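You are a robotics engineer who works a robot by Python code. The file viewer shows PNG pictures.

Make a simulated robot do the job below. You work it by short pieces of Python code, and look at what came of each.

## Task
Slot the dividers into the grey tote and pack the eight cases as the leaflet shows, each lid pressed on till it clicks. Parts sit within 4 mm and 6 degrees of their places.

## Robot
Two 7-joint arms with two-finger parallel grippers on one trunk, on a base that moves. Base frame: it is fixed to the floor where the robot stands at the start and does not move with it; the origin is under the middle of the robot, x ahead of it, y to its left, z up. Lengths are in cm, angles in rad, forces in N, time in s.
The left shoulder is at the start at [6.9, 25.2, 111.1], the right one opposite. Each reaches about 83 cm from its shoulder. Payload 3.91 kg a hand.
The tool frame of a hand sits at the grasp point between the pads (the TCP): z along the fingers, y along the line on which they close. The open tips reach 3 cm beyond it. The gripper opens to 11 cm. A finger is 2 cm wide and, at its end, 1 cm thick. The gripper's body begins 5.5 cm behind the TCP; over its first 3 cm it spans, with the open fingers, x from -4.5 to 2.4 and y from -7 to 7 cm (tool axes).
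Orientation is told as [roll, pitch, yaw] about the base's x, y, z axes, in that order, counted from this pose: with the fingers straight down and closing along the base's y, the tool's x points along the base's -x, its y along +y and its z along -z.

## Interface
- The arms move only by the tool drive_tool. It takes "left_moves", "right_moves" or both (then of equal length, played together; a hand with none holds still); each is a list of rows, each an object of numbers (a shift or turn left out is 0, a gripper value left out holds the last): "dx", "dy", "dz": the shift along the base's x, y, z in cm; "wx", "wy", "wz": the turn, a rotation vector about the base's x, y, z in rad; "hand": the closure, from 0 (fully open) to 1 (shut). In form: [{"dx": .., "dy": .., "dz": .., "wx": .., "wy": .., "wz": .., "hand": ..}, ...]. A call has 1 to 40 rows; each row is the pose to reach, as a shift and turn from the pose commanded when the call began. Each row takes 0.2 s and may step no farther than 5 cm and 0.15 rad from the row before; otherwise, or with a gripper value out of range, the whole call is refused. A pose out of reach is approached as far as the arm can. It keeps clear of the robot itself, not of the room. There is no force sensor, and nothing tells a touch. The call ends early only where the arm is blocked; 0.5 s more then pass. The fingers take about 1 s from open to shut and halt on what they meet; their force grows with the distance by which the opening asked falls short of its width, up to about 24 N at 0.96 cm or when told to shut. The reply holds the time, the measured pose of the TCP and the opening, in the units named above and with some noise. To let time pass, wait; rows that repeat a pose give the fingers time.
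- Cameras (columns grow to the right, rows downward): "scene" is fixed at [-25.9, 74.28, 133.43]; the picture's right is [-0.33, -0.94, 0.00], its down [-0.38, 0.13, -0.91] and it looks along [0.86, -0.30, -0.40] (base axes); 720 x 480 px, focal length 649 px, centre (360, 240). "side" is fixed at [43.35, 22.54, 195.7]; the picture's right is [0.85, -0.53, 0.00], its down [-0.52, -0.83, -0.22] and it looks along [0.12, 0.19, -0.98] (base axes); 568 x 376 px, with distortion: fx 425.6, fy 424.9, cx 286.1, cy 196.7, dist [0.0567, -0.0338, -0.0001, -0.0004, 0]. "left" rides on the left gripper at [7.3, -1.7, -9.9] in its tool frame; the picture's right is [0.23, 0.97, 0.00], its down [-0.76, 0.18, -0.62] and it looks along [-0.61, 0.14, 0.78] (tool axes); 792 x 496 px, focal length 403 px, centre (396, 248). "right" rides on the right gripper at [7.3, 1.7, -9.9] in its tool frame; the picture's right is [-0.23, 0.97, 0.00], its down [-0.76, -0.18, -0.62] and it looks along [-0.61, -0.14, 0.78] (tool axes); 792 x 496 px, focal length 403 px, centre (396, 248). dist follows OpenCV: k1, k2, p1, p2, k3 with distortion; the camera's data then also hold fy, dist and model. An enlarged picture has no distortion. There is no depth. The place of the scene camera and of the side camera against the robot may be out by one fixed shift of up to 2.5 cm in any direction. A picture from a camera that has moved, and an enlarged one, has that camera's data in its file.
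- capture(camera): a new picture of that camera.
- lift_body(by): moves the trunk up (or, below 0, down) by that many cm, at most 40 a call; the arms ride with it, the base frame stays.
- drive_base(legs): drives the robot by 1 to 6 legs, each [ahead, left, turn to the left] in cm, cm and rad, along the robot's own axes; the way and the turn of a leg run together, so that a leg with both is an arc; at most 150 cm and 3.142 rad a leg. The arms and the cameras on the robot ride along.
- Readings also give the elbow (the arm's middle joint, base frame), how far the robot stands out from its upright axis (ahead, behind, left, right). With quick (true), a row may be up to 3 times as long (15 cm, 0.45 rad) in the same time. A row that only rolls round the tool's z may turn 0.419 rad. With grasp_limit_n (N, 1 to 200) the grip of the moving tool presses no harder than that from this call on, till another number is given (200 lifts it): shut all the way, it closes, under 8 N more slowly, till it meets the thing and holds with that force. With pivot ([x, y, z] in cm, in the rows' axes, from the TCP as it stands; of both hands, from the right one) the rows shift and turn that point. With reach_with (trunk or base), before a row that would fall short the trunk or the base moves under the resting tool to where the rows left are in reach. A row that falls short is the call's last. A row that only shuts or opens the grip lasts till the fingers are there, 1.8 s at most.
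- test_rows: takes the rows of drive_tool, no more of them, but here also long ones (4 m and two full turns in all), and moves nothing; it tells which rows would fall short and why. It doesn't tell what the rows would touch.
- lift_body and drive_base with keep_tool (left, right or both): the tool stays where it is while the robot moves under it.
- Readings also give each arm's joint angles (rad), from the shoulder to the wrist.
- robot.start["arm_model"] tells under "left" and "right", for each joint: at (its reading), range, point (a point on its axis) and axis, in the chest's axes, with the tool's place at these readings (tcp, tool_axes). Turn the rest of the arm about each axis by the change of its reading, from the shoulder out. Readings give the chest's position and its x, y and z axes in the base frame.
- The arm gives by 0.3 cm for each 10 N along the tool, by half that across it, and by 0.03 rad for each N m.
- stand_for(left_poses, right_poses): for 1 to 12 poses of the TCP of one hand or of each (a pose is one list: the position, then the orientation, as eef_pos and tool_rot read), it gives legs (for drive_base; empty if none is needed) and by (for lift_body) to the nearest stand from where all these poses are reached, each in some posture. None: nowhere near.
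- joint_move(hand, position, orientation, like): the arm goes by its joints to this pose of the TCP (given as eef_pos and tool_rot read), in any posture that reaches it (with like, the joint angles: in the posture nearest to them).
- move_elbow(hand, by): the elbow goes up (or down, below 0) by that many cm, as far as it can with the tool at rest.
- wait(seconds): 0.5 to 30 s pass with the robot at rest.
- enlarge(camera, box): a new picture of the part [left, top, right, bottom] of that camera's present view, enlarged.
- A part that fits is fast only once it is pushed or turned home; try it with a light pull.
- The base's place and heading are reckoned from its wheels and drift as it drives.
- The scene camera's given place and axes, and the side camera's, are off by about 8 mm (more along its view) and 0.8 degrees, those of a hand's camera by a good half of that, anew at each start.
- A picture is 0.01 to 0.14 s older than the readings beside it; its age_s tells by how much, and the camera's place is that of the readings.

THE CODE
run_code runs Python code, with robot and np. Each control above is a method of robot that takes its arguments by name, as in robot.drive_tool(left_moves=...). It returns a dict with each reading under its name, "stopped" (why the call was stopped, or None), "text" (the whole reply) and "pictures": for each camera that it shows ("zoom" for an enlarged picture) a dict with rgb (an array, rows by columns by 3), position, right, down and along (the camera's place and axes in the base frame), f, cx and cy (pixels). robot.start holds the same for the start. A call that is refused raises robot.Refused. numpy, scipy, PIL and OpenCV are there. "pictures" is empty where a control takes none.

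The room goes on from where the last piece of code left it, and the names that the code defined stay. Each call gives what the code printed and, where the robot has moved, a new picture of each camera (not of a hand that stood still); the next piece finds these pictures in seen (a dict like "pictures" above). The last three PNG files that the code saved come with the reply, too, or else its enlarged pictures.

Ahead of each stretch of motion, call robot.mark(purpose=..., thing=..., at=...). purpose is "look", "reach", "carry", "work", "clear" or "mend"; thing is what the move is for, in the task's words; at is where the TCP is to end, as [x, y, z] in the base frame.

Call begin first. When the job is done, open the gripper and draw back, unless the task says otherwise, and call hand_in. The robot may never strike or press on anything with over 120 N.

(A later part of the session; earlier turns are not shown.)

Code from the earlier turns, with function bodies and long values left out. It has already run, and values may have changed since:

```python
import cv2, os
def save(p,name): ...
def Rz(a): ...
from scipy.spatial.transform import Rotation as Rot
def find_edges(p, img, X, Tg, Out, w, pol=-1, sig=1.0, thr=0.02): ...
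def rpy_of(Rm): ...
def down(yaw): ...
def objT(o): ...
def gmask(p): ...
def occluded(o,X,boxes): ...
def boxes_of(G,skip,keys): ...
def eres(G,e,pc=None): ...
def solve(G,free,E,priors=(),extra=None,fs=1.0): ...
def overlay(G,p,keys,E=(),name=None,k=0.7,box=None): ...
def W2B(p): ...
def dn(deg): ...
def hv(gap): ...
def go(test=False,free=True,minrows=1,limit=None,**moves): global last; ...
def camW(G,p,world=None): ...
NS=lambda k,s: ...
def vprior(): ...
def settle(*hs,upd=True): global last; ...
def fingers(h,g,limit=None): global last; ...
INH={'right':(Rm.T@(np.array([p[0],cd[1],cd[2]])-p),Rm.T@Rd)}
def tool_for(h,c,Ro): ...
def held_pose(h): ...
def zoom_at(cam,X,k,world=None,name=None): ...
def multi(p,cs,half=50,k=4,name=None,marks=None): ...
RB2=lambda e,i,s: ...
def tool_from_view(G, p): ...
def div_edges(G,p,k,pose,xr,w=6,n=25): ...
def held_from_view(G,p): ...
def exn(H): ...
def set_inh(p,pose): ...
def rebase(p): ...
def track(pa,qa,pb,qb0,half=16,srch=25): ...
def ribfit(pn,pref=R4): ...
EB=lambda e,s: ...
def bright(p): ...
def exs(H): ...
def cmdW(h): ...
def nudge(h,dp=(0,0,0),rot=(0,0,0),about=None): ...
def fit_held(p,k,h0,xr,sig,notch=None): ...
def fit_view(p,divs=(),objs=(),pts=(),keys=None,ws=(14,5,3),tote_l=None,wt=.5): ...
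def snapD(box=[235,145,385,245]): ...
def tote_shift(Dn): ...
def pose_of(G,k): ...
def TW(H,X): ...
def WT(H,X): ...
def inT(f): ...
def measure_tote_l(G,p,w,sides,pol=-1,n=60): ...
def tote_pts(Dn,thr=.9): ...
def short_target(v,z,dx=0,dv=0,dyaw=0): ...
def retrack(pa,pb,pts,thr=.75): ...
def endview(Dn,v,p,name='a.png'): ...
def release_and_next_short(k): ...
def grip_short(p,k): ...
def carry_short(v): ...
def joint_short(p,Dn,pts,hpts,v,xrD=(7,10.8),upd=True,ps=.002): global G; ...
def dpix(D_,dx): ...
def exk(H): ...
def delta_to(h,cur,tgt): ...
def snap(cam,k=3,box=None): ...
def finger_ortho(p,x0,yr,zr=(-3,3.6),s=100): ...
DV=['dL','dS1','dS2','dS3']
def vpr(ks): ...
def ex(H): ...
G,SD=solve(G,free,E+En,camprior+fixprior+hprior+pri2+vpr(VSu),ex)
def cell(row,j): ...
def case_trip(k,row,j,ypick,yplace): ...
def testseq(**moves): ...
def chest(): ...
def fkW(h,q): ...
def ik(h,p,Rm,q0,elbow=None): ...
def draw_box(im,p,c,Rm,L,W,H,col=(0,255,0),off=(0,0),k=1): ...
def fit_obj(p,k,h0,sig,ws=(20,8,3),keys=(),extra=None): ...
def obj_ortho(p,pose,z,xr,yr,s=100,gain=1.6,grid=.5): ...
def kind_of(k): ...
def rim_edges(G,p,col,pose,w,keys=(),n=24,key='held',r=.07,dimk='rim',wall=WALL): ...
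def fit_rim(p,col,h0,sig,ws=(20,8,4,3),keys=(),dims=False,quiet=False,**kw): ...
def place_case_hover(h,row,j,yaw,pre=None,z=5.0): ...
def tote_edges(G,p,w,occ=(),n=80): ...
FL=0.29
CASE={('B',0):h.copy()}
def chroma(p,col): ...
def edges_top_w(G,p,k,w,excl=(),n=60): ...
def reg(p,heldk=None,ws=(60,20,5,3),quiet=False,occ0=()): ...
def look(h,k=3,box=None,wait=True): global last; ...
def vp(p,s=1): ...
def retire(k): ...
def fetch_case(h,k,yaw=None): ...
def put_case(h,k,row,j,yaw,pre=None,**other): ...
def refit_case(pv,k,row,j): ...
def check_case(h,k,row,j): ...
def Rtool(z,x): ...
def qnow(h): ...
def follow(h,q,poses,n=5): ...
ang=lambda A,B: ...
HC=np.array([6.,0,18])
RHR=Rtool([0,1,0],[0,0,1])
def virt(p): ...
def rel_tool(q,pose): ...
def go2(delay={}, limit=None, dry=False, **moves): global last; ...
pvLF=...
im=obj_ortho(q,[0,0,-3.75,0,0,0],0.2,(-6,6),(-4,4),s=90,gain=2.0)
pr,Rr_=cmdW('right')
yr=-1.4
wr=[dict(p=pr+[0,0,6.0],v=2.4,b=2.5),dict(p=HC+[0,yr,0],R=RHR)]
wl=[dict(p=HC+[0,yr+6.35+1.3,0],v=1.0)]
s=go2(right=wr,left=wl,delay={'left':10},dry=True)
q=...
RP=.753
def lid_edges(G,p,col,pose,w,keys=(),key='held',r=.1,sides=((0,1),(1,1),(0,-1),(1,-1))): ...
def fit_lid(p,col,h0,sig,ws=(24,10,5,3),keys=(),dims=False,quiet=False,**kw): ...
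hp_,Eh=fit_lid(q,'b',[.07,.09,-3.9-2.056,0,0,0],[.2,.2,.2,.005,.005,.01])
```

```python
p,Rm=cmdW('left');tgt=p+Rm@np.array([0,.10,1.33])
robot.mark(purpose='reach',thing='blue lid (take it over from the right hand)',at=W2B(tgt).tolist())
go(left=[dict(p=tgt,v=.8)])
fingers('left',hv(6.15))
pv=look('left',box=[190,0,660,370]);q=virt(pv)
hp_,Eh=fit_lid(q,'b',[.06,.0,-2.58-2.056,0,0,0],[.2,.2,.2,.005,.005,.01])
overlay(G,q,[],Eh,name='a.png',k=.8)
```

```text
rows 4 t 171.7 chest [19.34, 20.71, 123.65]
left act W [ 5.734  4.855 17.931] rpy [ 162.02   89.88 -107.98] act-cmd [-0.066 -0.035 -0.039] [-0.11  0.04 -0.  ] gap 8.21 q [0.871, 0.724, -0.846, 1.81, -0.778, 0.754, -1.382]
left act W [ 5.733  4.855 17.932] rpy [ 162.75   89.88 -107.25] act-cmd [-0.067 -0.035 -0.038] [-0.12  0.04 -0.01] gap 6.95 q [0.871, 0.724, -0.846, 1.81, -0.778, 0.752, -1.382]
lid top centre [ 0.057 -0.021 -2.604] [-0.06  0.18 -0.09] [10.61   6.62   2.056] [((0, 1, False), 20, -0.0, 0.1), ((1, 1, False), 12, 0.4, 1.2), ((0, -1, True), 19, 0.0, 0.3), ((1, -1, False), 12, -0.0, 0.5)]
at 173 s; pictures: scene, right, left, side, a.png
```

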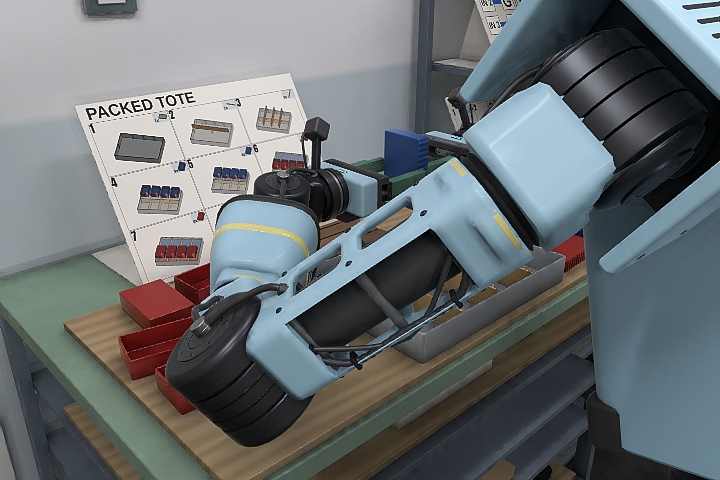

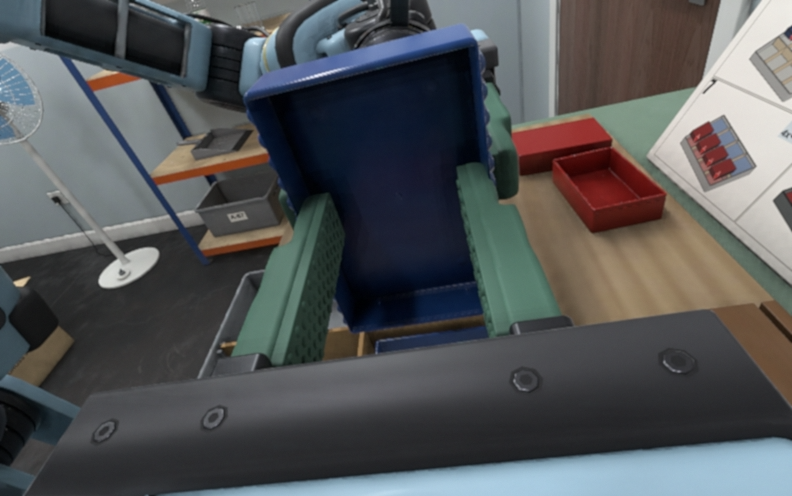

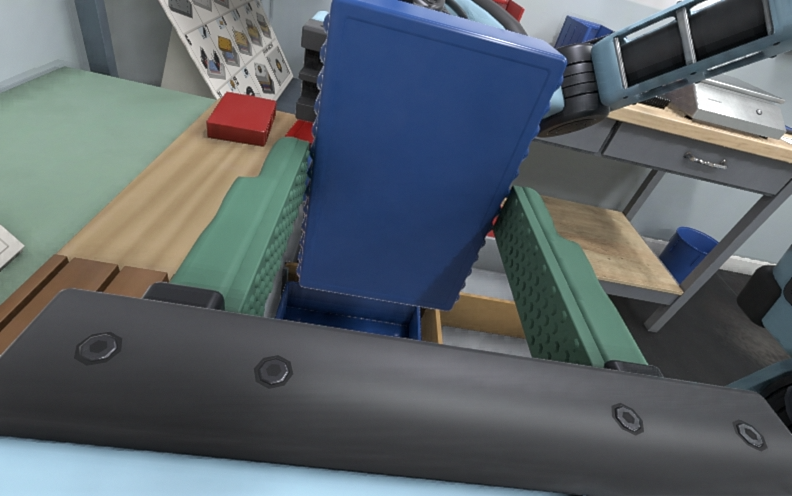

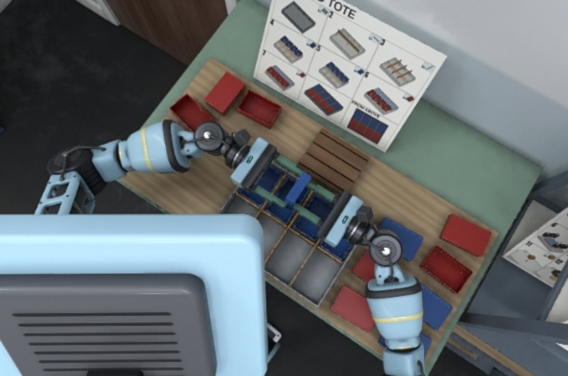

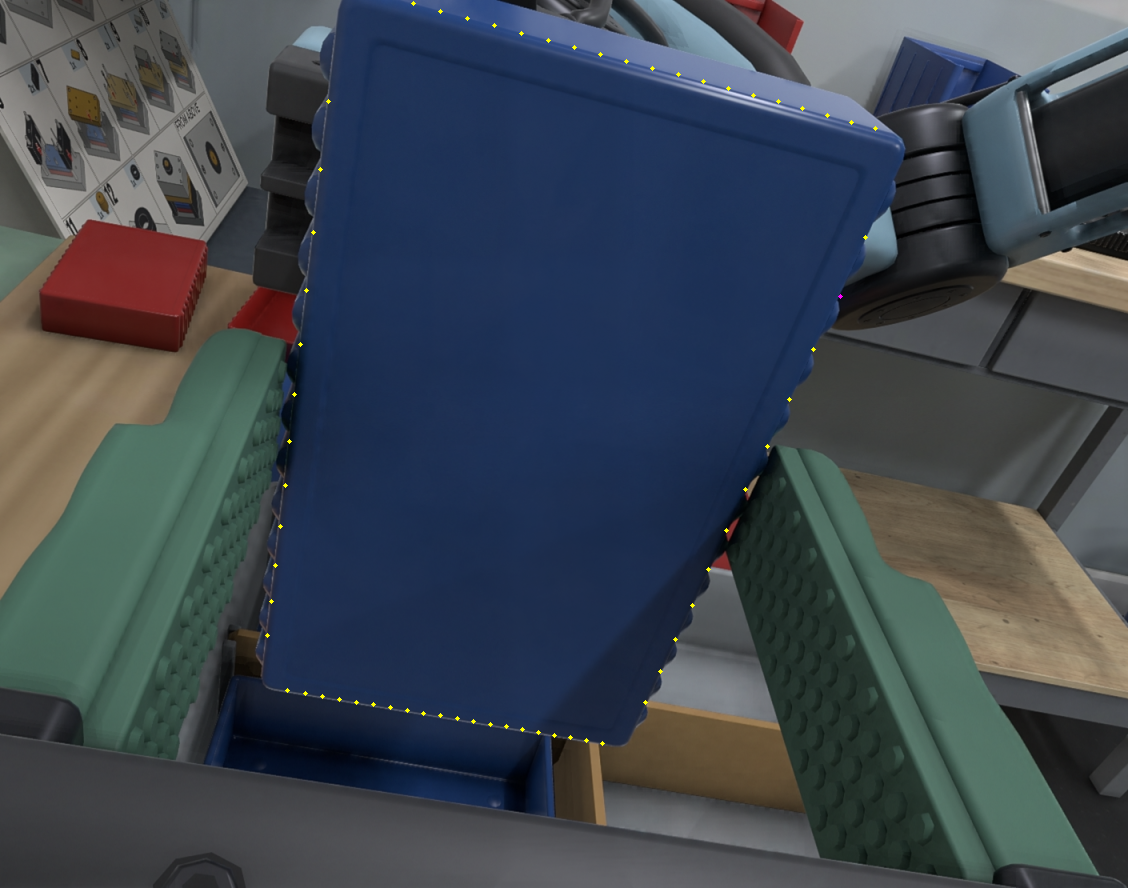

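```python
robot.mark(purpose='clear',thing='blue lid',at=W2B(HC+[0,-5,0]).tolist())
fingers('right',hv(3.4))
pv=look('left',box=[190,0,660,370]);q=virt(pv)
hp_,Eh=fit_lid(q,'b',hp_,[.2,.2,.2,.008,.008,.01]);INH['left']=rel_tool(q,hp_)
RIM=FL+2.74
def lid_tool(h,case,zb,yaw=0):
    cands=[tool_for(h,[case[0],case[1],zb],Rz(case[5]+a)) for a in(0,np.pi)]
    return min(cands,key=lambda x:Rot.from_matrix(x[1]@dn(yaw).T).magnitude())
pt,Rt=lid_tool('left',CASE[('B',0)],RIM+.45);print(pt,np.degrees(rpy_of(Rt)))
pl,Rl=cmdW('left');pr,Rr_=cmdW('right')
wl=[dict(p=pl+[0,2.0,0],b=2.0),dict(p=pt+[0,-.3,5.0],R=Rt,b=2.5),dict(p=pt+[0,0,1.6],v=1.8,b=.5),dict(p=pt,v=.9)]
x,y,a=G['lB1'];a-=np.pi
wr=[dict(p=pr+[0,-3.5,0],v=2.2,b=2.0),dict(p=[x,y,9.5],R=down(a),g=hv(8.3),b=2.0),dict(p=[x,y,5.95],v=2.0)]
s=go2(right=wr,left=wl,delay={'left':1},dry=True)
for (pa,RA,_),(pb,RB,_) in zip(s['right'],s['left']):
    co=np.array([[sx*5.3,sy*3.45,z] for sx in(-1,1) for sy in(-1,1) for z in(2.6,4.66)])@RB.T+pb
    print(pb.round(1),'lid ymin',co[:,1].min().round(1),'zmin',co[:,2].min().round(1),'right tip',(pa+3*RA[:,2]).round(1))
print(testseq(right=wr,left=wl))
```

```text
right act W [ 5.853 -1.452 17.992] rpy [84.01 89.81 -5.77] act-cmd [-0.177 -0.132 -0.028] [-0.02 -0.18  0.22] gap 3.43 q [0.888, 0.499, -0.817, 1.717, -0.99, 0.831, -1.255]
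lid top centre [ 0.057 -0.021 -2.603] [-0.1  0.2 -0.1] [10.61   6.62   2.056] [((0, 1, False), 20, -0.0, 0.2), ((1, 1, False), 12, 0.4, 1.2), ((0, -1, True), 19, 0.0, 0.3), ((1, -1, False), 12, 0.0, 0.5)]
[ 5.944 12.168  8.138] [ 0.098 -0.201 -0.008]
[ 5.9  4.9 18. ] lid ymin 0.3 zmin 12.7 right tip [ 6.   0.8 18. ]
[ 5.9  6.5 18. ] lid ymin 1.8 zmin 12.6 right tip [ 6.  -1.1 17.9]
[ 5.9  7.2 17.7] lid ymin 1.9 zmin 11.8 right tip [ 6.5 -3.3 17.1]
[ 5.9  7.5 17.4] lid ymin 1.7 zmin 11.0 right tip [ 7.1 -4.9 16. ]
[ 5.9  7.9 17.1] lid ymin 1.5 zmin 10.2 right tip [ 7.6 -6.6 15. ]
[ 5.9  8.2 16.8] lid ymin 1.5 zmin 9.5 right tip [ 8.2 -8.3 13.9]
[ 5.9  8.5 16.5] lid ymin 1.5 zmin 8.9 right tip [  8.8 -10.1  12.9]
[ 5.9  8.8 16.2] lid ymin 1.6 zmin 8.5 right tip [  9.4 -11.8  12. ]
[ 5.9  9.1 15.9] lid ymin 1.9 zmin 8.1 right tip [  9.9 -13.7  11. ]
[ 5.9  9.4 15.5] lid ymin 2.2 zmin 7.8 right tip [ 10.5 -15.5  10.1]
[ 5.9  9.7 15.2] lid ymin 2.7 zmin 7.6 right tip [ 11.1 -17.4   9.2]
[ 5.9 10.  14.9] lid ymin 3.3 zmin 7.5 right tip [ 11.7 -19.3   8.4]
[ 5.9 10.3 14.6] lid ymin 3.9 zmin 7.4 right tip [ 12.3 -21.3   7.6]
[ 5.9 10.7 14.3] lid ymin 4.7 zmin 7.5 right tip [ 12.8 -23.2   6.8]
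[ 5.9 11.  14. ] lid ymin 5.6 zmin 7.7 right tip [ 13.2 -24.3   5. ]
[ 5.9 11.3 13.7] lid ymin 6.5 zmin 7.9 right tip [ 13.2 -24.3   3.5]
[ 5.9 11.6 13.3] lid ymin 7.5 zmin 8.1 right tip [ 13.2 -24.3   3. ]
[ 5.9 12.  12. ] lid ymin 8.5 zmin 7.3 right tip [ 13.2 -24.3   3. ]
[ 5.9 12.1 10.2] lid ymin 8.7 zmin 5.5 right tip [ 13.2 -24.3   3. ]
[ 5.9 12.2  9.1] lid ymin 8.7 zmin 4.4 right tip [ 13.2 -24.3   3. ]
[ 5.9 12.2  8.4] lid ymin 8.7 zmin 3.7 right tip [ 13.2 -24.3   3. ]
[ 5.9 12.2  8.1] lid ymin 8.7 zmin 3.5 right tip [ 13.2 -24.3   3. ]
every row is in reach
True
at 174 s; pictures: scene, right, left, side, 1155_zoom.png, 1156_zoom.png, 1157_zoom.png
```

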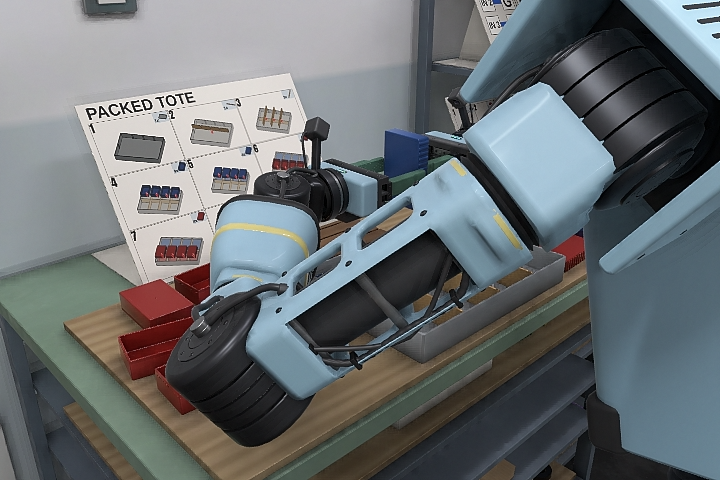

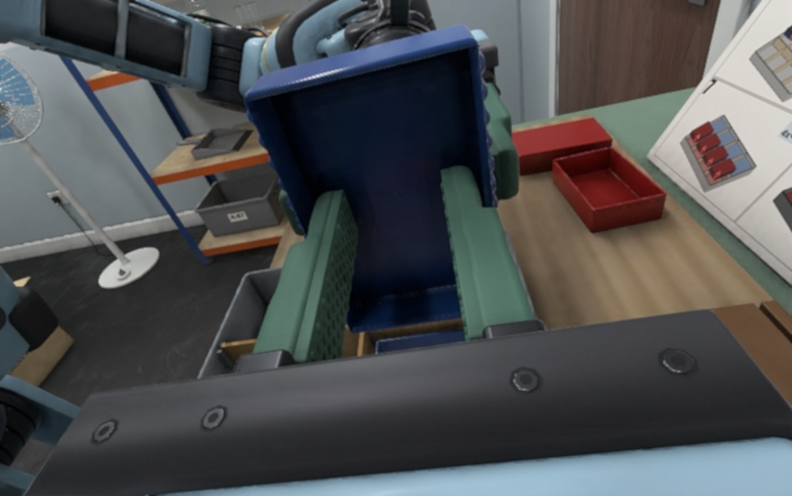

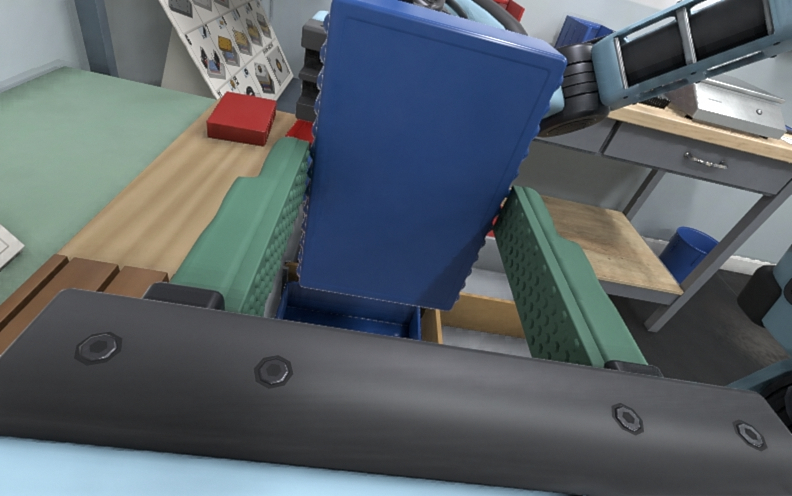

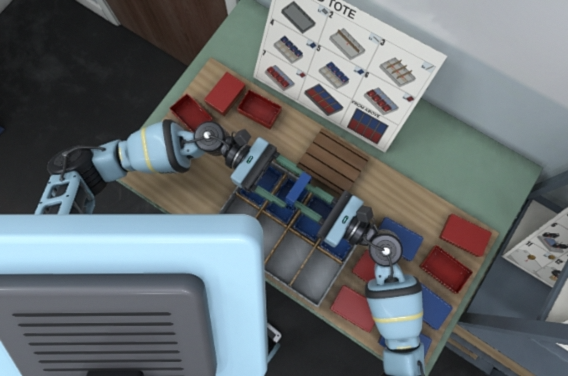

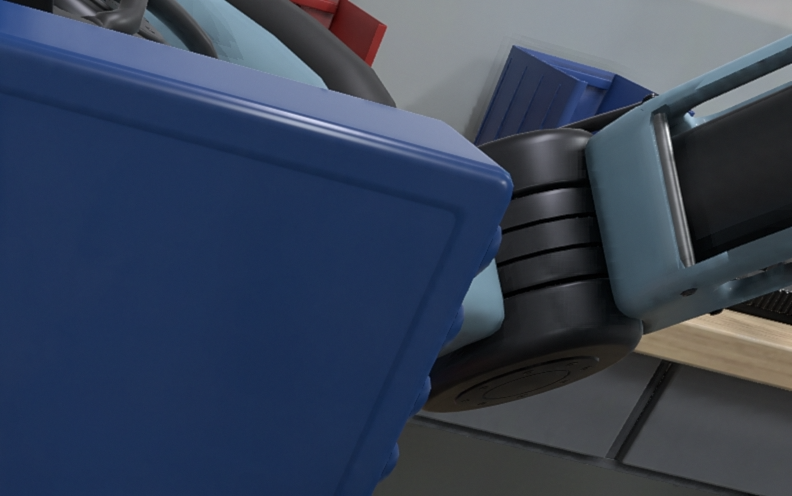

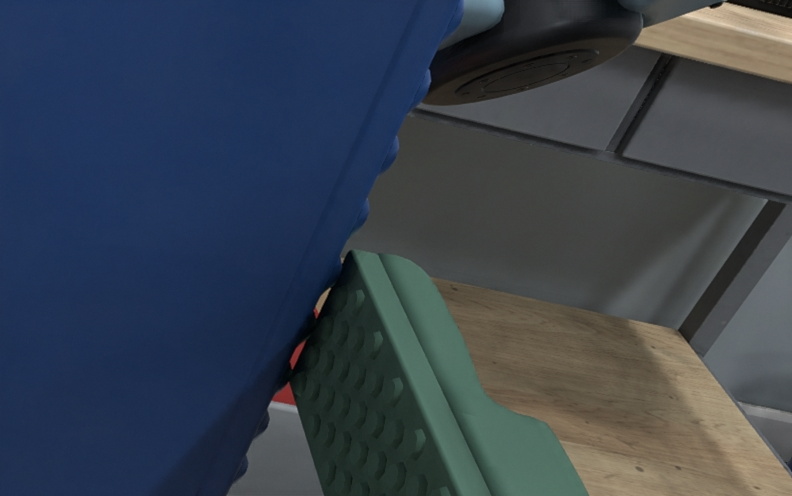

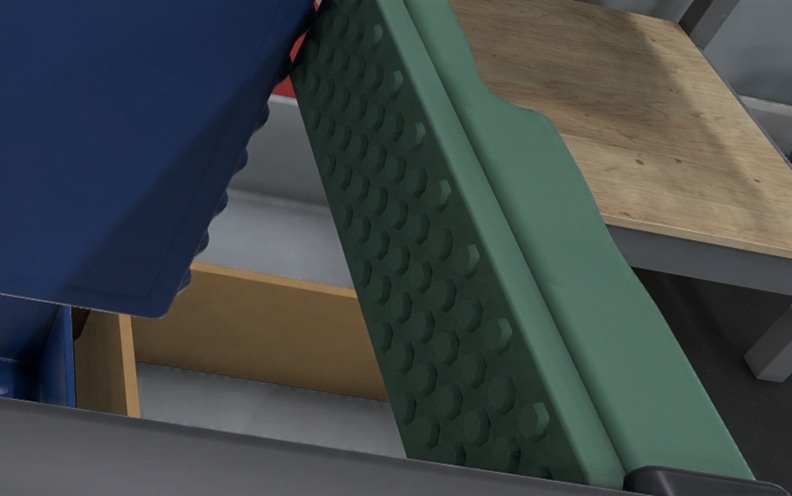

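```python
robot.mark(purpose='carry',thing='blue lid',at=W2B(pt).tolist())
ok=go2(right=wr,left=wl,delay={'left':1})
pv=look('left');pvL0=pv
q=virt(pv);hp2,Eh=fit_lid(q,'b',hp_,[.05,.05,.05,.004,.004,.004],ws=(5,3))
Ev=reg(pv,'lid')
hl=held_from_view(G,pv);print('lid',hl[:3],np.degrees(hl[3:]),'case',CASE[('B',0)][:3],np.degrees(CASE[('B',0)][5]))
overlay(G,pv,['cB1','tote']+DV,Ev,name='a.png',k=.55)
```

```text
rows 22 t 178.8 chest [19.34, 20.72, 123.65]
right act W [ 13.152 -24.197   5.837] rpy [ -0.04  -0.09 -87.04] act-cmd [-0.044 -0.006 -0.133] [-0.09  0.04 -0.14] gap 8.29 q [1.466, 0.644, -1.374, 1.496, -1.848, 1.534, -0.833]
left act W [ 5.688 12.108  8.031] rpy [ 0.03 -0.36 -0.01] act-cmd [-0.156 -0.03  -0.078] [-0.07 -0.15  0.  ] gap 6.95 q [1.47, 0.604, -1.405, 1.85, -1.861, 1.614, -1.885]
lid top centre [ 0.063 -0.026 -2.596] [-0.1   0.3  -0.13] [10.61   6.62   2.056] [((0, 1, False), 20, -0.0, 0.1), ((1, 1, False), 10, 0.7, 1.3), ((0, -1, True), 19, -0.0, 0.1), ((1, -1, False), 12, 0.1, 0.5)]
reg [0.174 0.057 0.017 0.    0.    0.001] sd [0.014 0.013 0.008 0.001 0.001 0.001] [('dL', 6, -0.9), ('dL', 9, -0.9), ('dS1', 20, 0.1), ('dS1', 15, 0.3), ('dS2', 29, 0.2), ('dS2', 29, -0.0), ('tote', 51, 0.1)] 
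tool [ 5.86  12.174  8.078] [ 0.02 -0.36  0.08]
lid [ 5.938 12.152  3.42 ] [-0.073 -0.156 -0.019] case [ 6.01  12.151  0.287] -0.10971916502092875
at 179 s; pictures: scene, right, left, side, a.png
```

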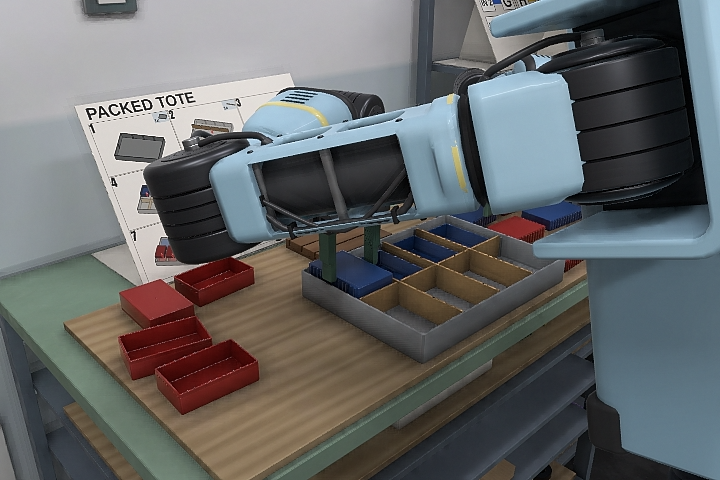

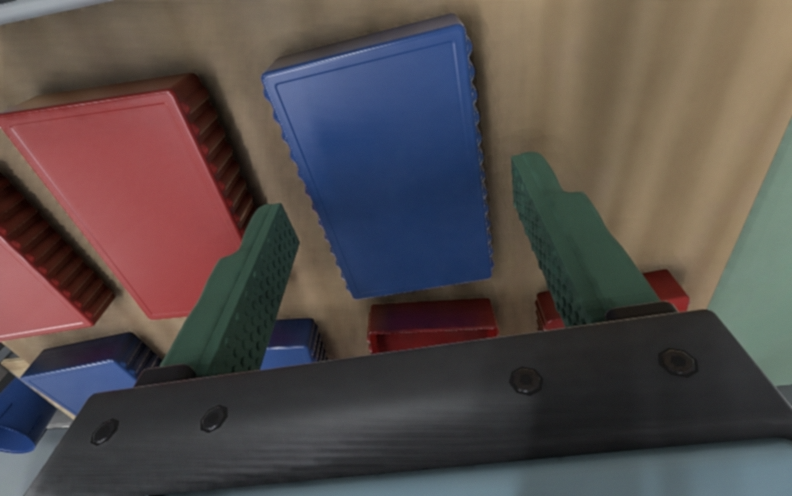

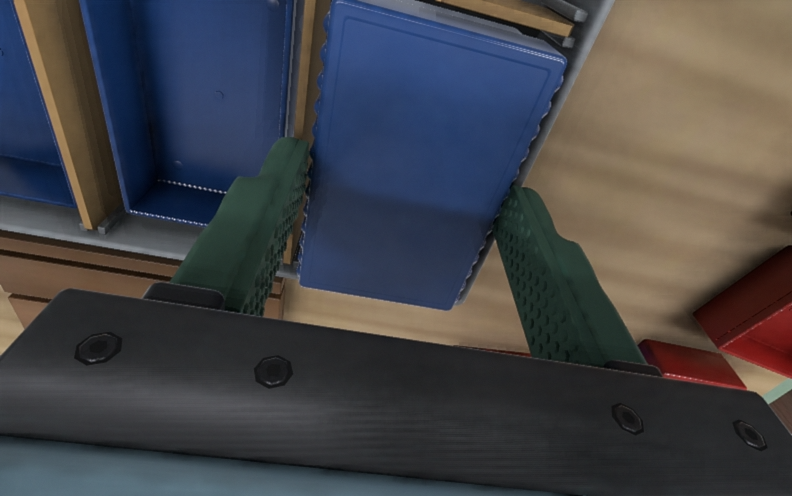

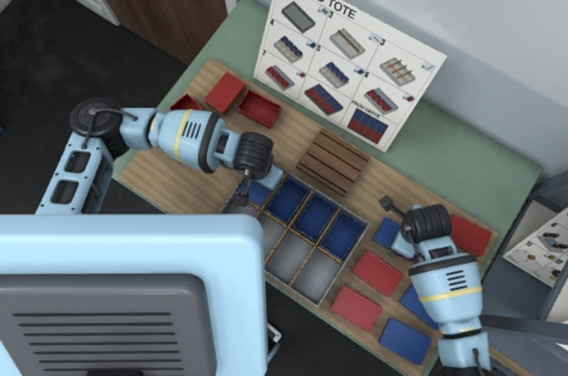

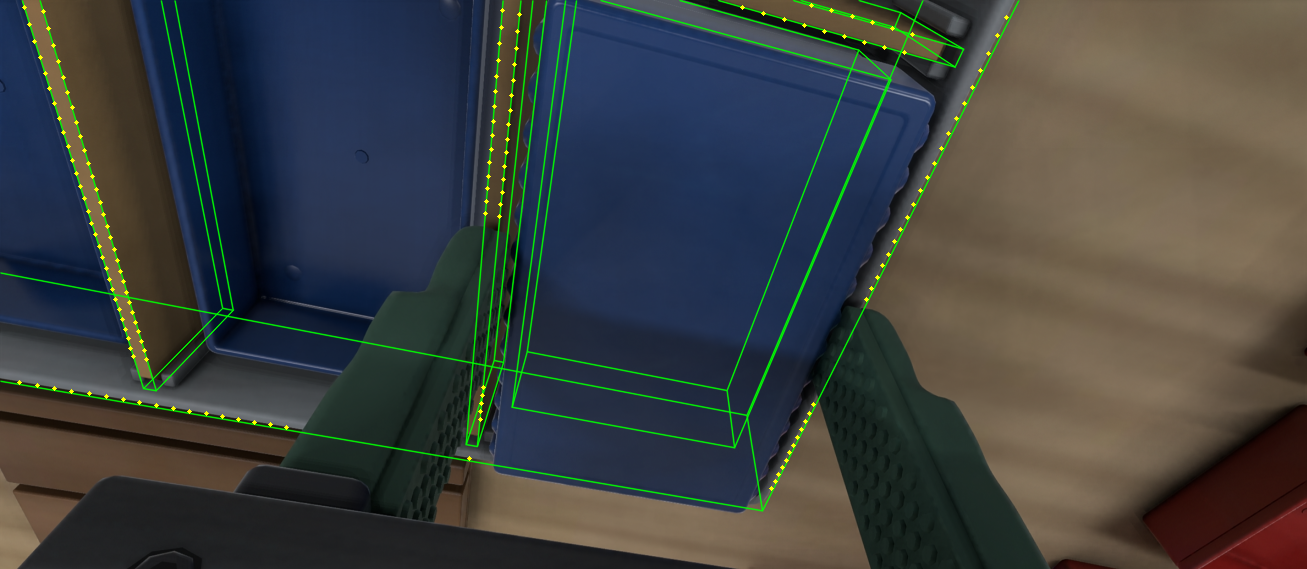

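```python
INH['left']=rel_tool(q,hp2);hl=held_from_view(G,pv);print(hl)
cs=CASE[('B',0)];d=np.r_[cs[:2]-hl[:2],0];print(d)
p,Rm=cmdW('left');tz=tool_from_view(G,pv)[0][2]-3.0
dz=4.37-tz
robot.mark(purpose='carry',thing='blue lid',at=W2B(p+d+[0,0,dz]).tolist())
go(left=[dict(p=p+d*.9+[0,0,-.12],v=.2,b=.03),dict(p=p+d*.9+[0,0,dz],v=.25)])
def lid_view(h,col,hp,case,name='a.png',k=.55):
    pv=look(h);q=virt(pv);hp2,Eh=fit_lid(q,col,hp,[.08,.08,.08,.01,.02,.004],ws=(12,5,3));INH[h]=rel_tool(q,hp2)
    Ev=reg(pv,'lid');hl=held_from_view(G,pv);print('lid',hl[:3],np.degrees(hl[3:]).round(2),'case',case[:3],np.degrees(case[5]).round(2),'tips z',(tool_from_view(G,pv)[0][2]-3).round(3))
    im=overlay(G,pv,['tote']+DV,Ev,k=k)
    for e in Eh:
        for u in e['q']: cv2.circle(im,tuple((u*k).round().astype(int).tolist()),2,(0,255,255),-1)
    save(im,name);return pv,hp2,hl
pv,hp3,hl=lid_view('left','b',hp2,cs)
```

```text
[ 5.94  12.147  3.427 -0.001 -0.001 -0.001]
[0.07  0.004 0.   ]
rows 5 t 180.6 chest [19.31, 20.72, 123.65]
left act W [ 5.663 12.116  7.62 ] rpy [ 0.13 -0.09  0.09] act-cmd [-0.245 -0.026  0.22 ] [0.03 0.11 0.1 ] gap 6.95 q [1.463, 0.599, -1.408, 1.841, -1.864, 1.609, -1.888]
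lid top centre [ 0.067 -0.023 -2.576] [-0.3   2.6  -0.13] [10.61   6.62   2.056] [((0, 1, False), 20, -0.1, 0.1), ((1, 1, False), 11, 0.6, 1.2), ((0, -1, True), 19, -0.0, 0.1), ((1, -1, False), 12, 0.2, 0.6)]
reg [ 0.2   -0.014  0.005  0.001 -0.001 -0.   ] sd [0.012 0.011 0.008 0.001 0.001 0.001] [('dL', 7, -0.7), ('dL', 10, -1.0), ('dS1', 21, 0.4), ('dS1', 16, -0.0), ('dS2', 29, 0.1), ('dS2', 29, 0.1), ('tote', 68, -0.2)] 
tool [ 5.862 12.094  7.624] [ 0.15 -0.16  0.04]
lid [ 5.848 12.073  2.994] [-0.15  2.45 -0.08] case [ 6.01  12.151  0.287] -0.11 tips z 4.624
at 181 s; pictures: scene, left, side, a.png
```

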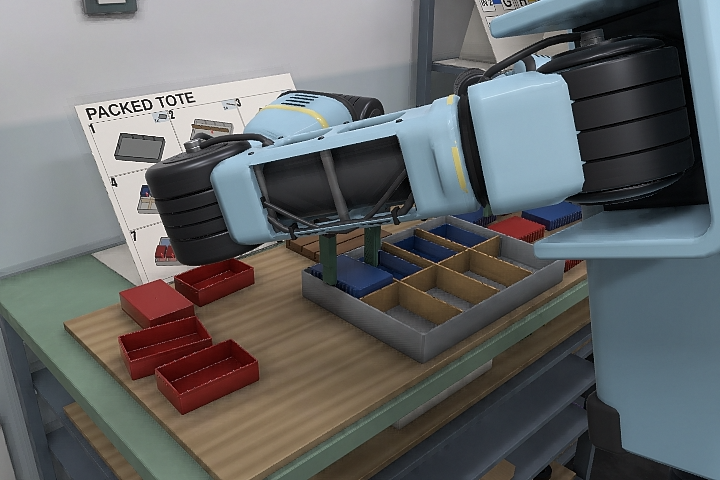

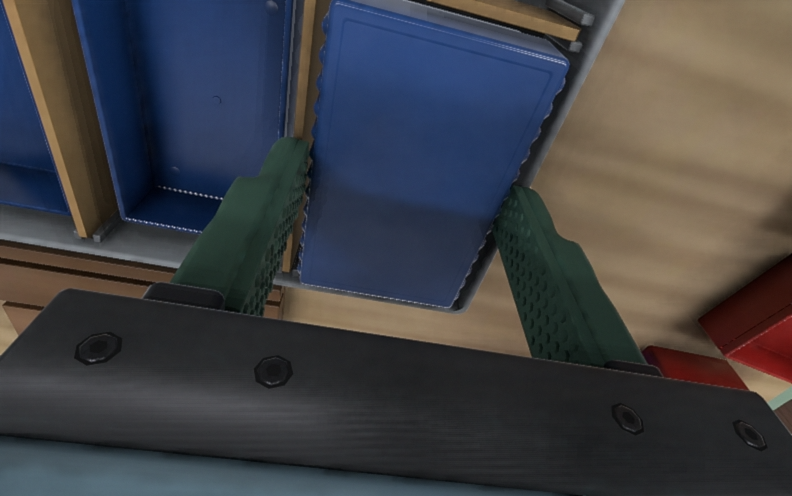

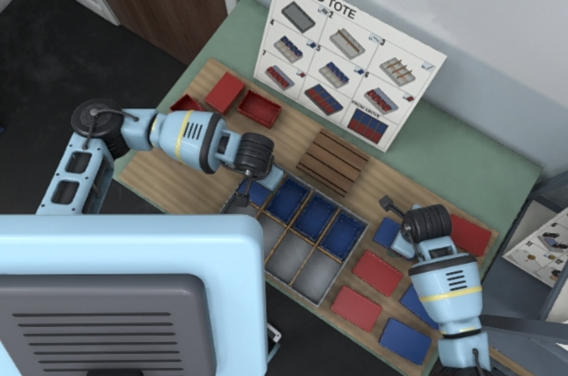

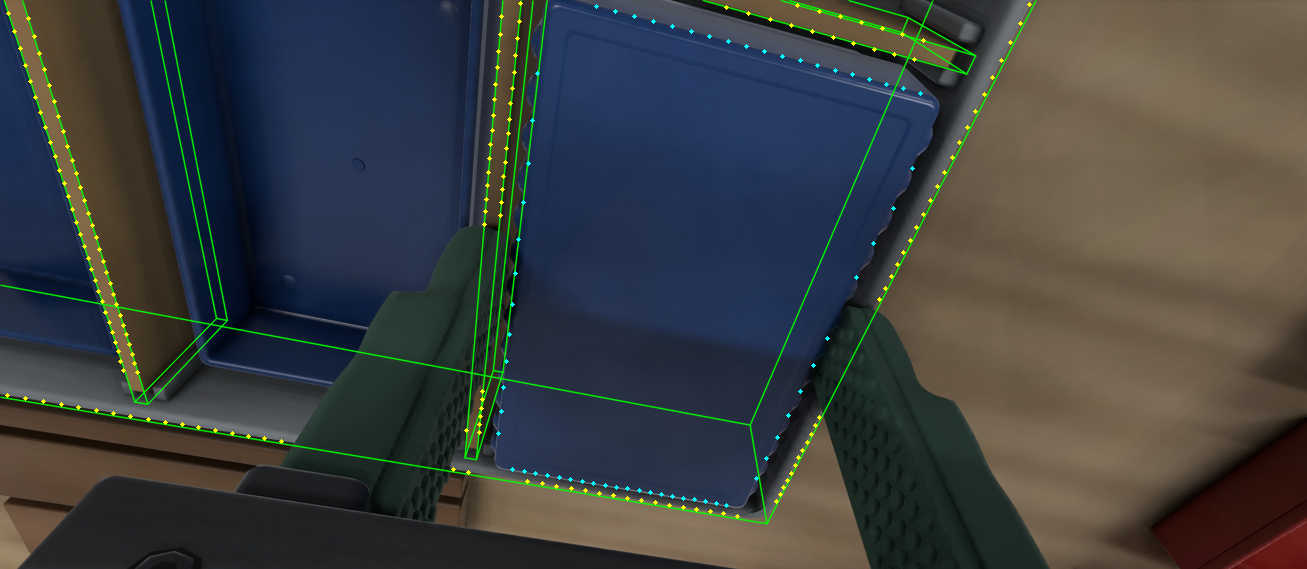

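```python
pvL1=pv
a=obj_ortho(pvL0,[0,12.13,0,0,0,0],3.0,(-.6,2.2),(-4.5,4.5),s=110,gain=2.2)
b=obj_ortho(pvL1,[0,12.13,0,0,0,0],3.0,(-.6,2.2),(-4.5,4.5),s=110,gain=2.2)
save(np.hstack([a,b]),'a.png')
z=zoom_at('scene',np.array([6,12.1,4.5]),6);save(cv2.resize(bright(z)['rgb'],None,fx=1.5,fy=1.5,interpolation=cv2.INTER_CUBIC),'b.png')
for pp in(pvL0,pvL1):
    q=virt(pp);fit_lid(q,'b',hp_,[.3,.3,.3,.05,.1,.02],ws=(12,5,3))
```

```text
lid top centre [ 0.057 -0.023 -2.574] [-0.18  0.5  -0.16] [10.61   6.62   2.056] [((0, 1, False), 20, -0.1, 0.2), ((1, 1, False), 10, 0.8, 1.0), ((0, -1, True), 19, -0.0, 0.1), ((1, -1, False), 12, 0.1, 0.6)]
lid top centre [ 0.065 -0.023 -2.571] [-0.34  2.64 -0.14] [10.61   6.62   2.056] [((0, 1, False), 20, -0.1, 0.1), ((1, 1, False), 11, 0.7, 1.1), ((0, -1, True), 19, -0.0, 0.1), ((1, -1, False), 12, 0.2, 0.6)]
at 181 s; pictures: a.png, b.png
```

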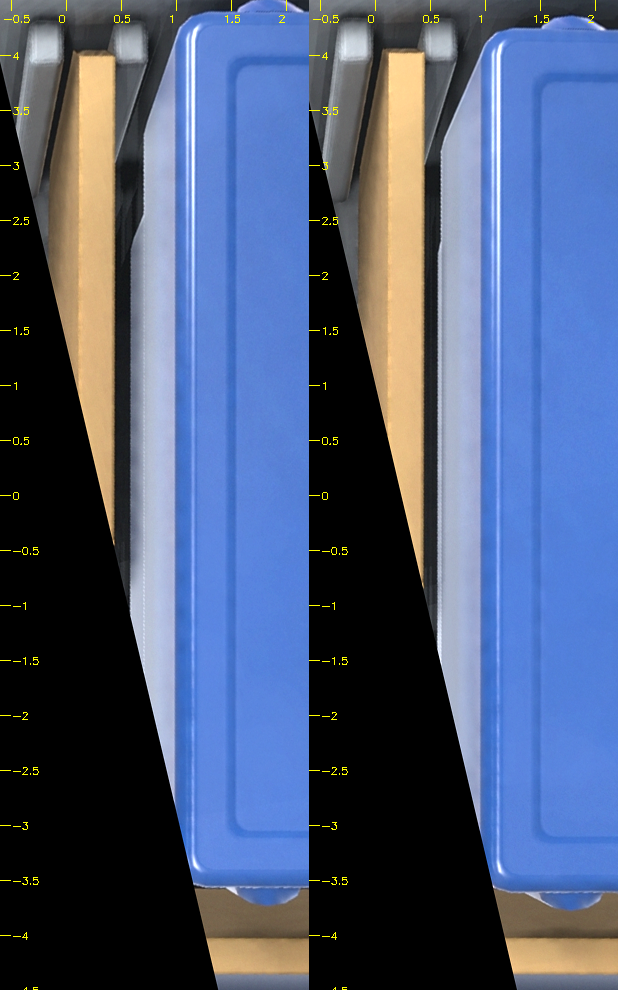

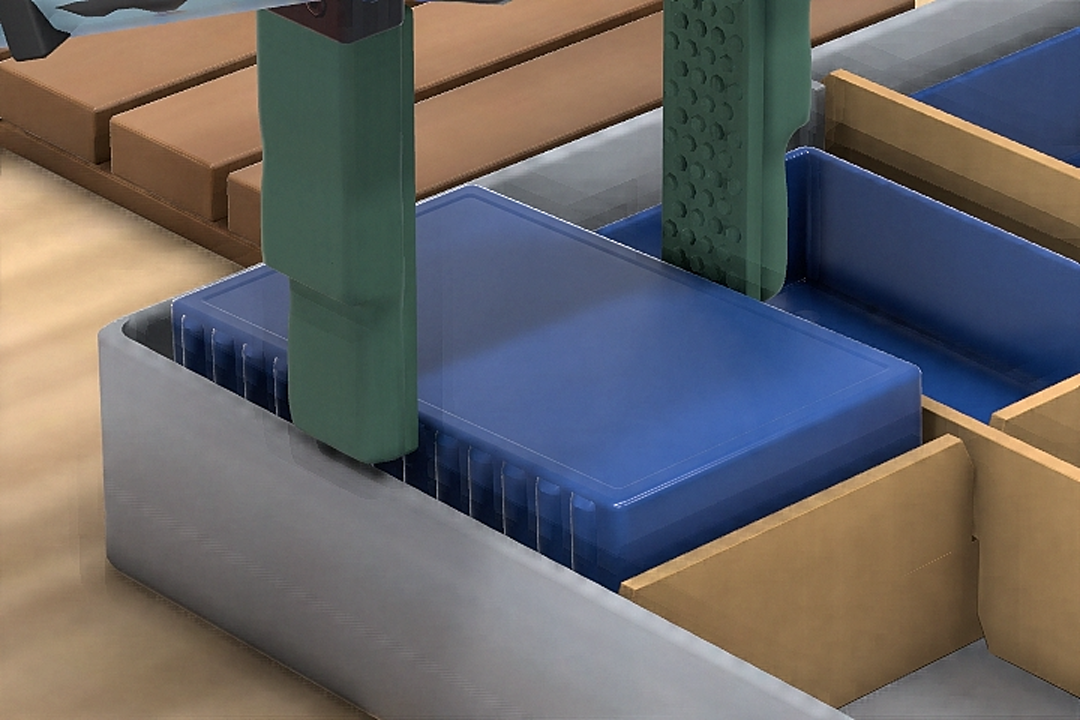

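```python
zs=zoom_at('scene',np.array([5,12.1,4.5]),6);zs['vk']='v_sc1';G['v_sc1']=np.zeros(6);zs['v0']=np.zeros(6)
print(camW(G,zs)['position'])
G['top_t']=hl.copy()
overlay(G,bright(zs),['top_t','tote']+DV,name='a.png',k=1.7)
```

```text
[-55.236  68.316  46.731]
at 181 s; pictures: a.png
```

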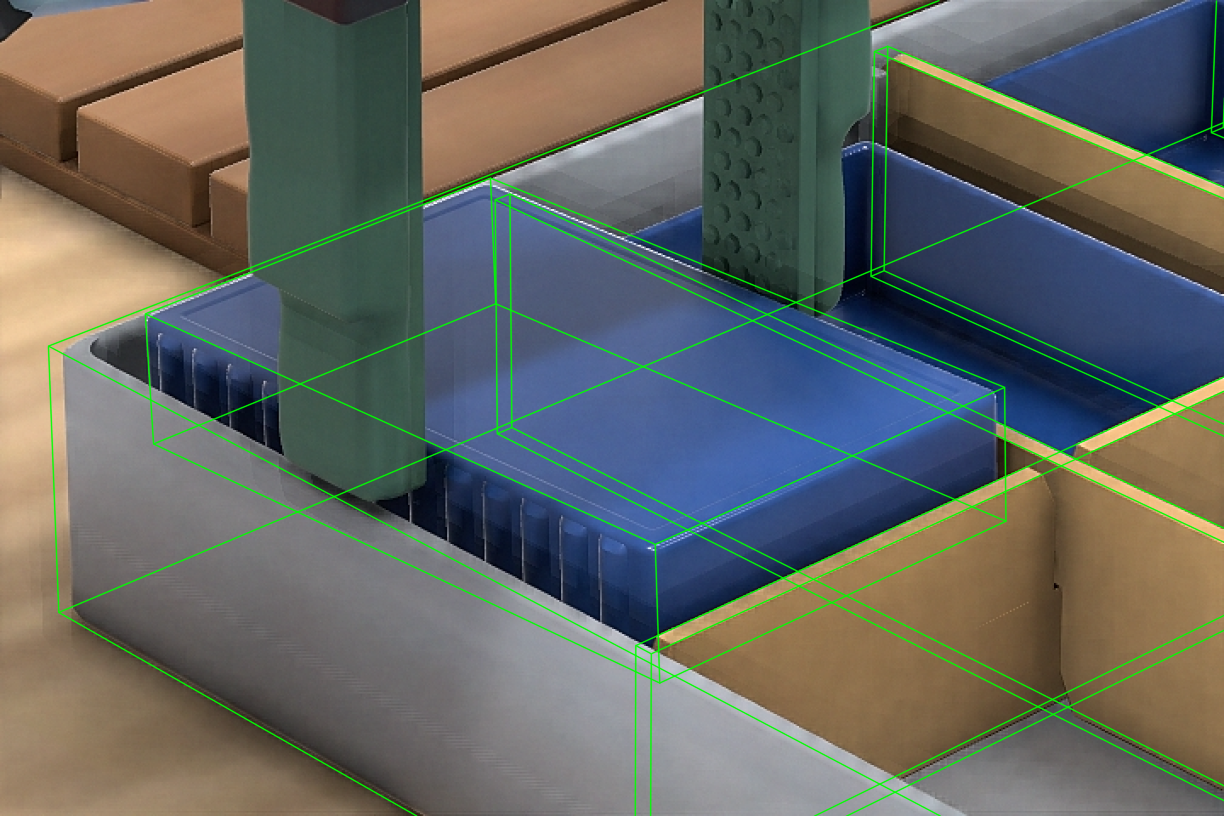

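```python
robot.mark(purpose='clear',thing='blue lid',at=W2B(cmdW('left')[0]).tolist())
fingers('left',hv(7.6))
def lid_free(h,col,h0,name='a.png',k=.55,ws=(40,20,10,5,3),sig=[.15,.15,.5,.02,.03,.01],pv=None):
    if pv is None: pv=look(h)
    Ev=reg(pv,None,occ0=[(h0,G['dim_lid'])],ws=(20,5,3))
    hl,Eh=fit_lid(pv,col,h0,sig,ws=ws,keys=DV+['tote'])
    im=overlay(G,pv,['tote']+DV,Ev+Eh,k=k)
    if name: save(im,name)
    return pv,hl
pv,hl2=lid_free('left','b',hl);pvL2=pv
zs=zoom_at('scene',np.array([5,12.1,4.5]),6);G['top_t']=hl2.copy()
overlay(G,bright(zs),['top_t'],name='b.png',k=1.4)
```

```text
left act W [ 5.713 11.984  7.458] rpy [-0.03  0.04 -0.04] act-cmd [-0.194 -0.158  0.058] [-0.13  0.24 -0.03] gap 7.66 q [1.461, 0.599, -1.41, 1.84, -1.866, 1.606, -1.89]
reg [ 0.16   0.081 -0.042  0.002 -0.001  0.001] sd [0.012 0.011 0.008 0.001 0.001 0.   ] [('dL', 7, -0.0), ('dL', 11, -0.0), ('dS1', 28, -0.0), ('dS1', 23, 0.0), ('dS2', 29, 0.1), ('dS2', 28, 0.1), ('tote', 56, -0.1)] 
tool [ 5.87  12.099  7.423] [ 0.06 -0.07  0.04]
lid top centre [ 5.985 12.12   3.704] [-0.13  3.64 -0.22] [10.61   6.62   2.056] [((0, 1, False), 20, -0.0, 0.1), ((1, 1, False), 12, -0.1, 1.2), ((0, -1, True), 18, -0.0, 0.0), ((1, -1, False), 12, -0.1, 0.2)]
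at 182 s; pictures: scene, left, side, a.png, b.png
```

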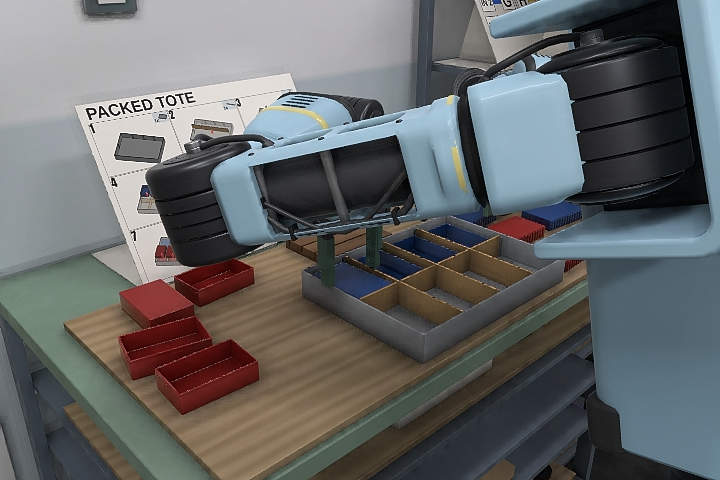

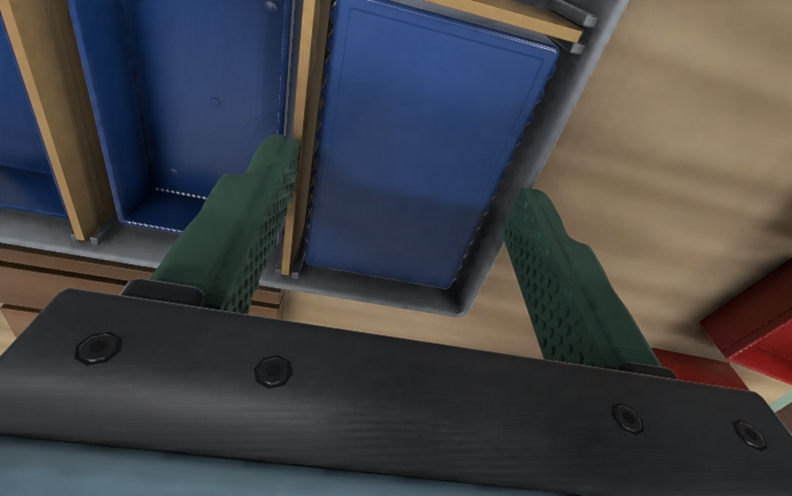

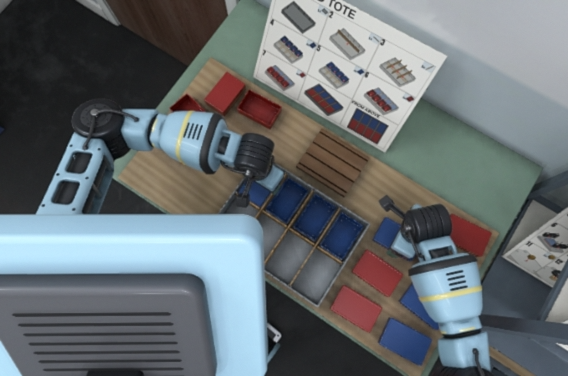

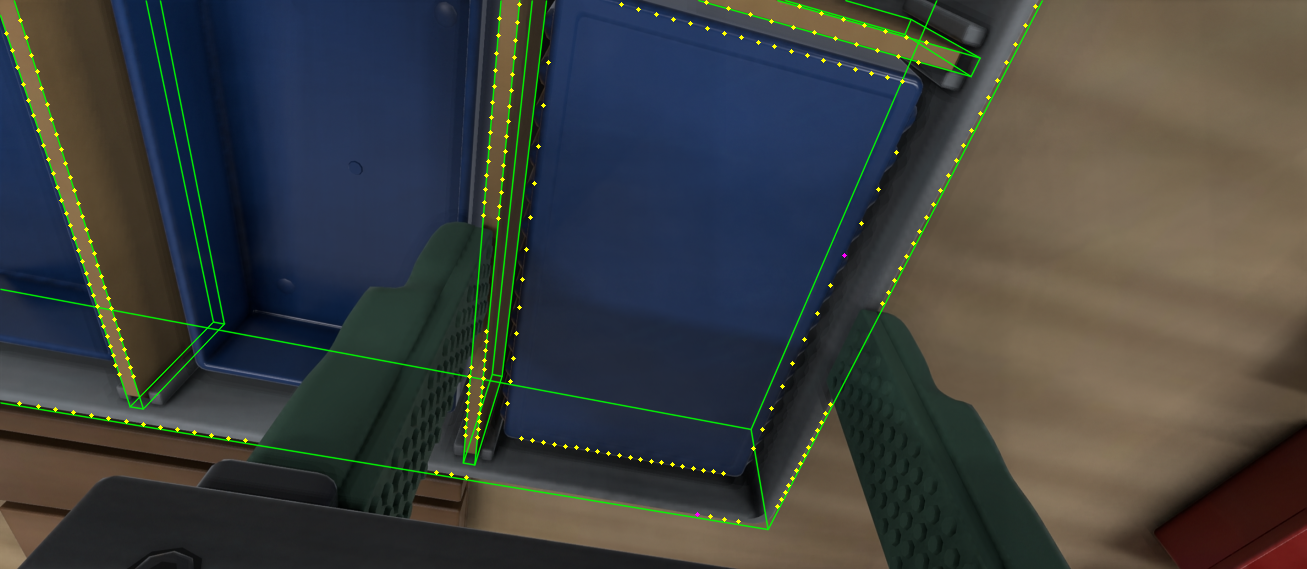

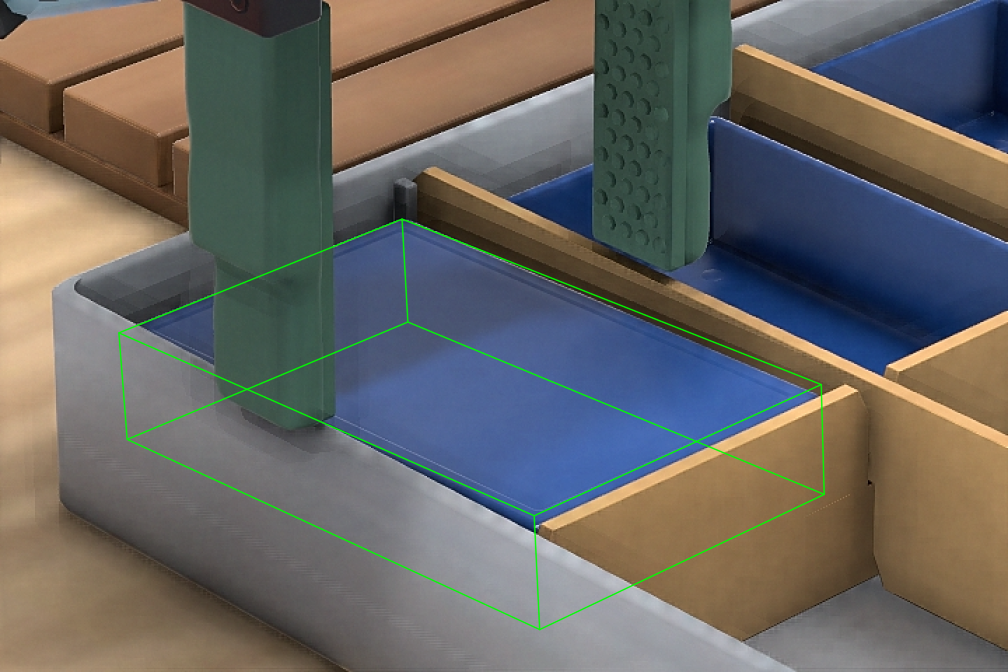

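```python
h='left';rebase(pvL2);p,Rm=cmdW(h);print(p)
def press_view(h,col,h0,name='a.png'):
    pv,hl=lid_free(h,col,h0,name=name,ws=(25,12,5,3));tz=tool_from_view(G,pv)[0][2]-3;cz=cmdW(h)[0][2]-3
    print('tips z %.3f cmd %.3f force ~%.0f N'%(tz,cz,(tz-cz)/.03));return pv,hl
robot.mark(purpose='work',thing='blue lid (press it on)',at=W2B([5.98,12.12,5.9]).tolist())
go(left=[dict(p=[5.92,12.11,p[2]+.15],g=hv(3.6),b=.1),dict(p=[5.98,12.12,6.8],R=down(G['tote'][2]),v=.6,b=.2),dict(p=[5.98,12.12,5.85],v=.3)])
pv,hl3=press_view(h,'b',np.r_[hl2[:2],1.3,0,0,hl2[5]]);pvL3=pv
```

```text
[ 5.87  12.099  7.423]
rows 8 t 184.5 chest [19.31, 20.73, 123.82]
left act W [ 5.956 11.965  6.317] rpy [ 0.05 -0.24 -0.03] act-cmd [-0.061 -0.198  0.49 ] [ 0.01 -0.11  0.21] gap 3.65 q [1.445, 0.595, -1.419, 1.822, -1.887, 1.585, -1.901]
reg [ 0.081  0.12   0.097  0.001 -0.002  0.001] sd [0.012 0.009 0.008 0.001 0.001 0.001] [('dL', 7, 0.0), ('dL', 10, 0.1), ('dS1', 24, 0.1), ('dS1', 29, -0.0), ('dS2', 23, 0.2), ('dS2', 20, 0.1), ('tote', 56, -0.2)] 
tool [ 6.051 12.096  6.428] [ 0.07 -0.35  0.03]
lid top centre [ 5.843 12.113  3.416] [-0.04  0.13 -0.29] [10.61   6.62   2.056] [((0, 1, False), 15, -0.0, 0.1), ((1, 1, False), 6, -0.0, 0.1), ((0, -1, True), 14, 0.1, 0.2), ((1, -1, False), 7, 0.0, 0.2)]
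tips z 3.428 cmd 2.850 force ~19 N
at 185 s; pictures: scene, left, side, a.png
```

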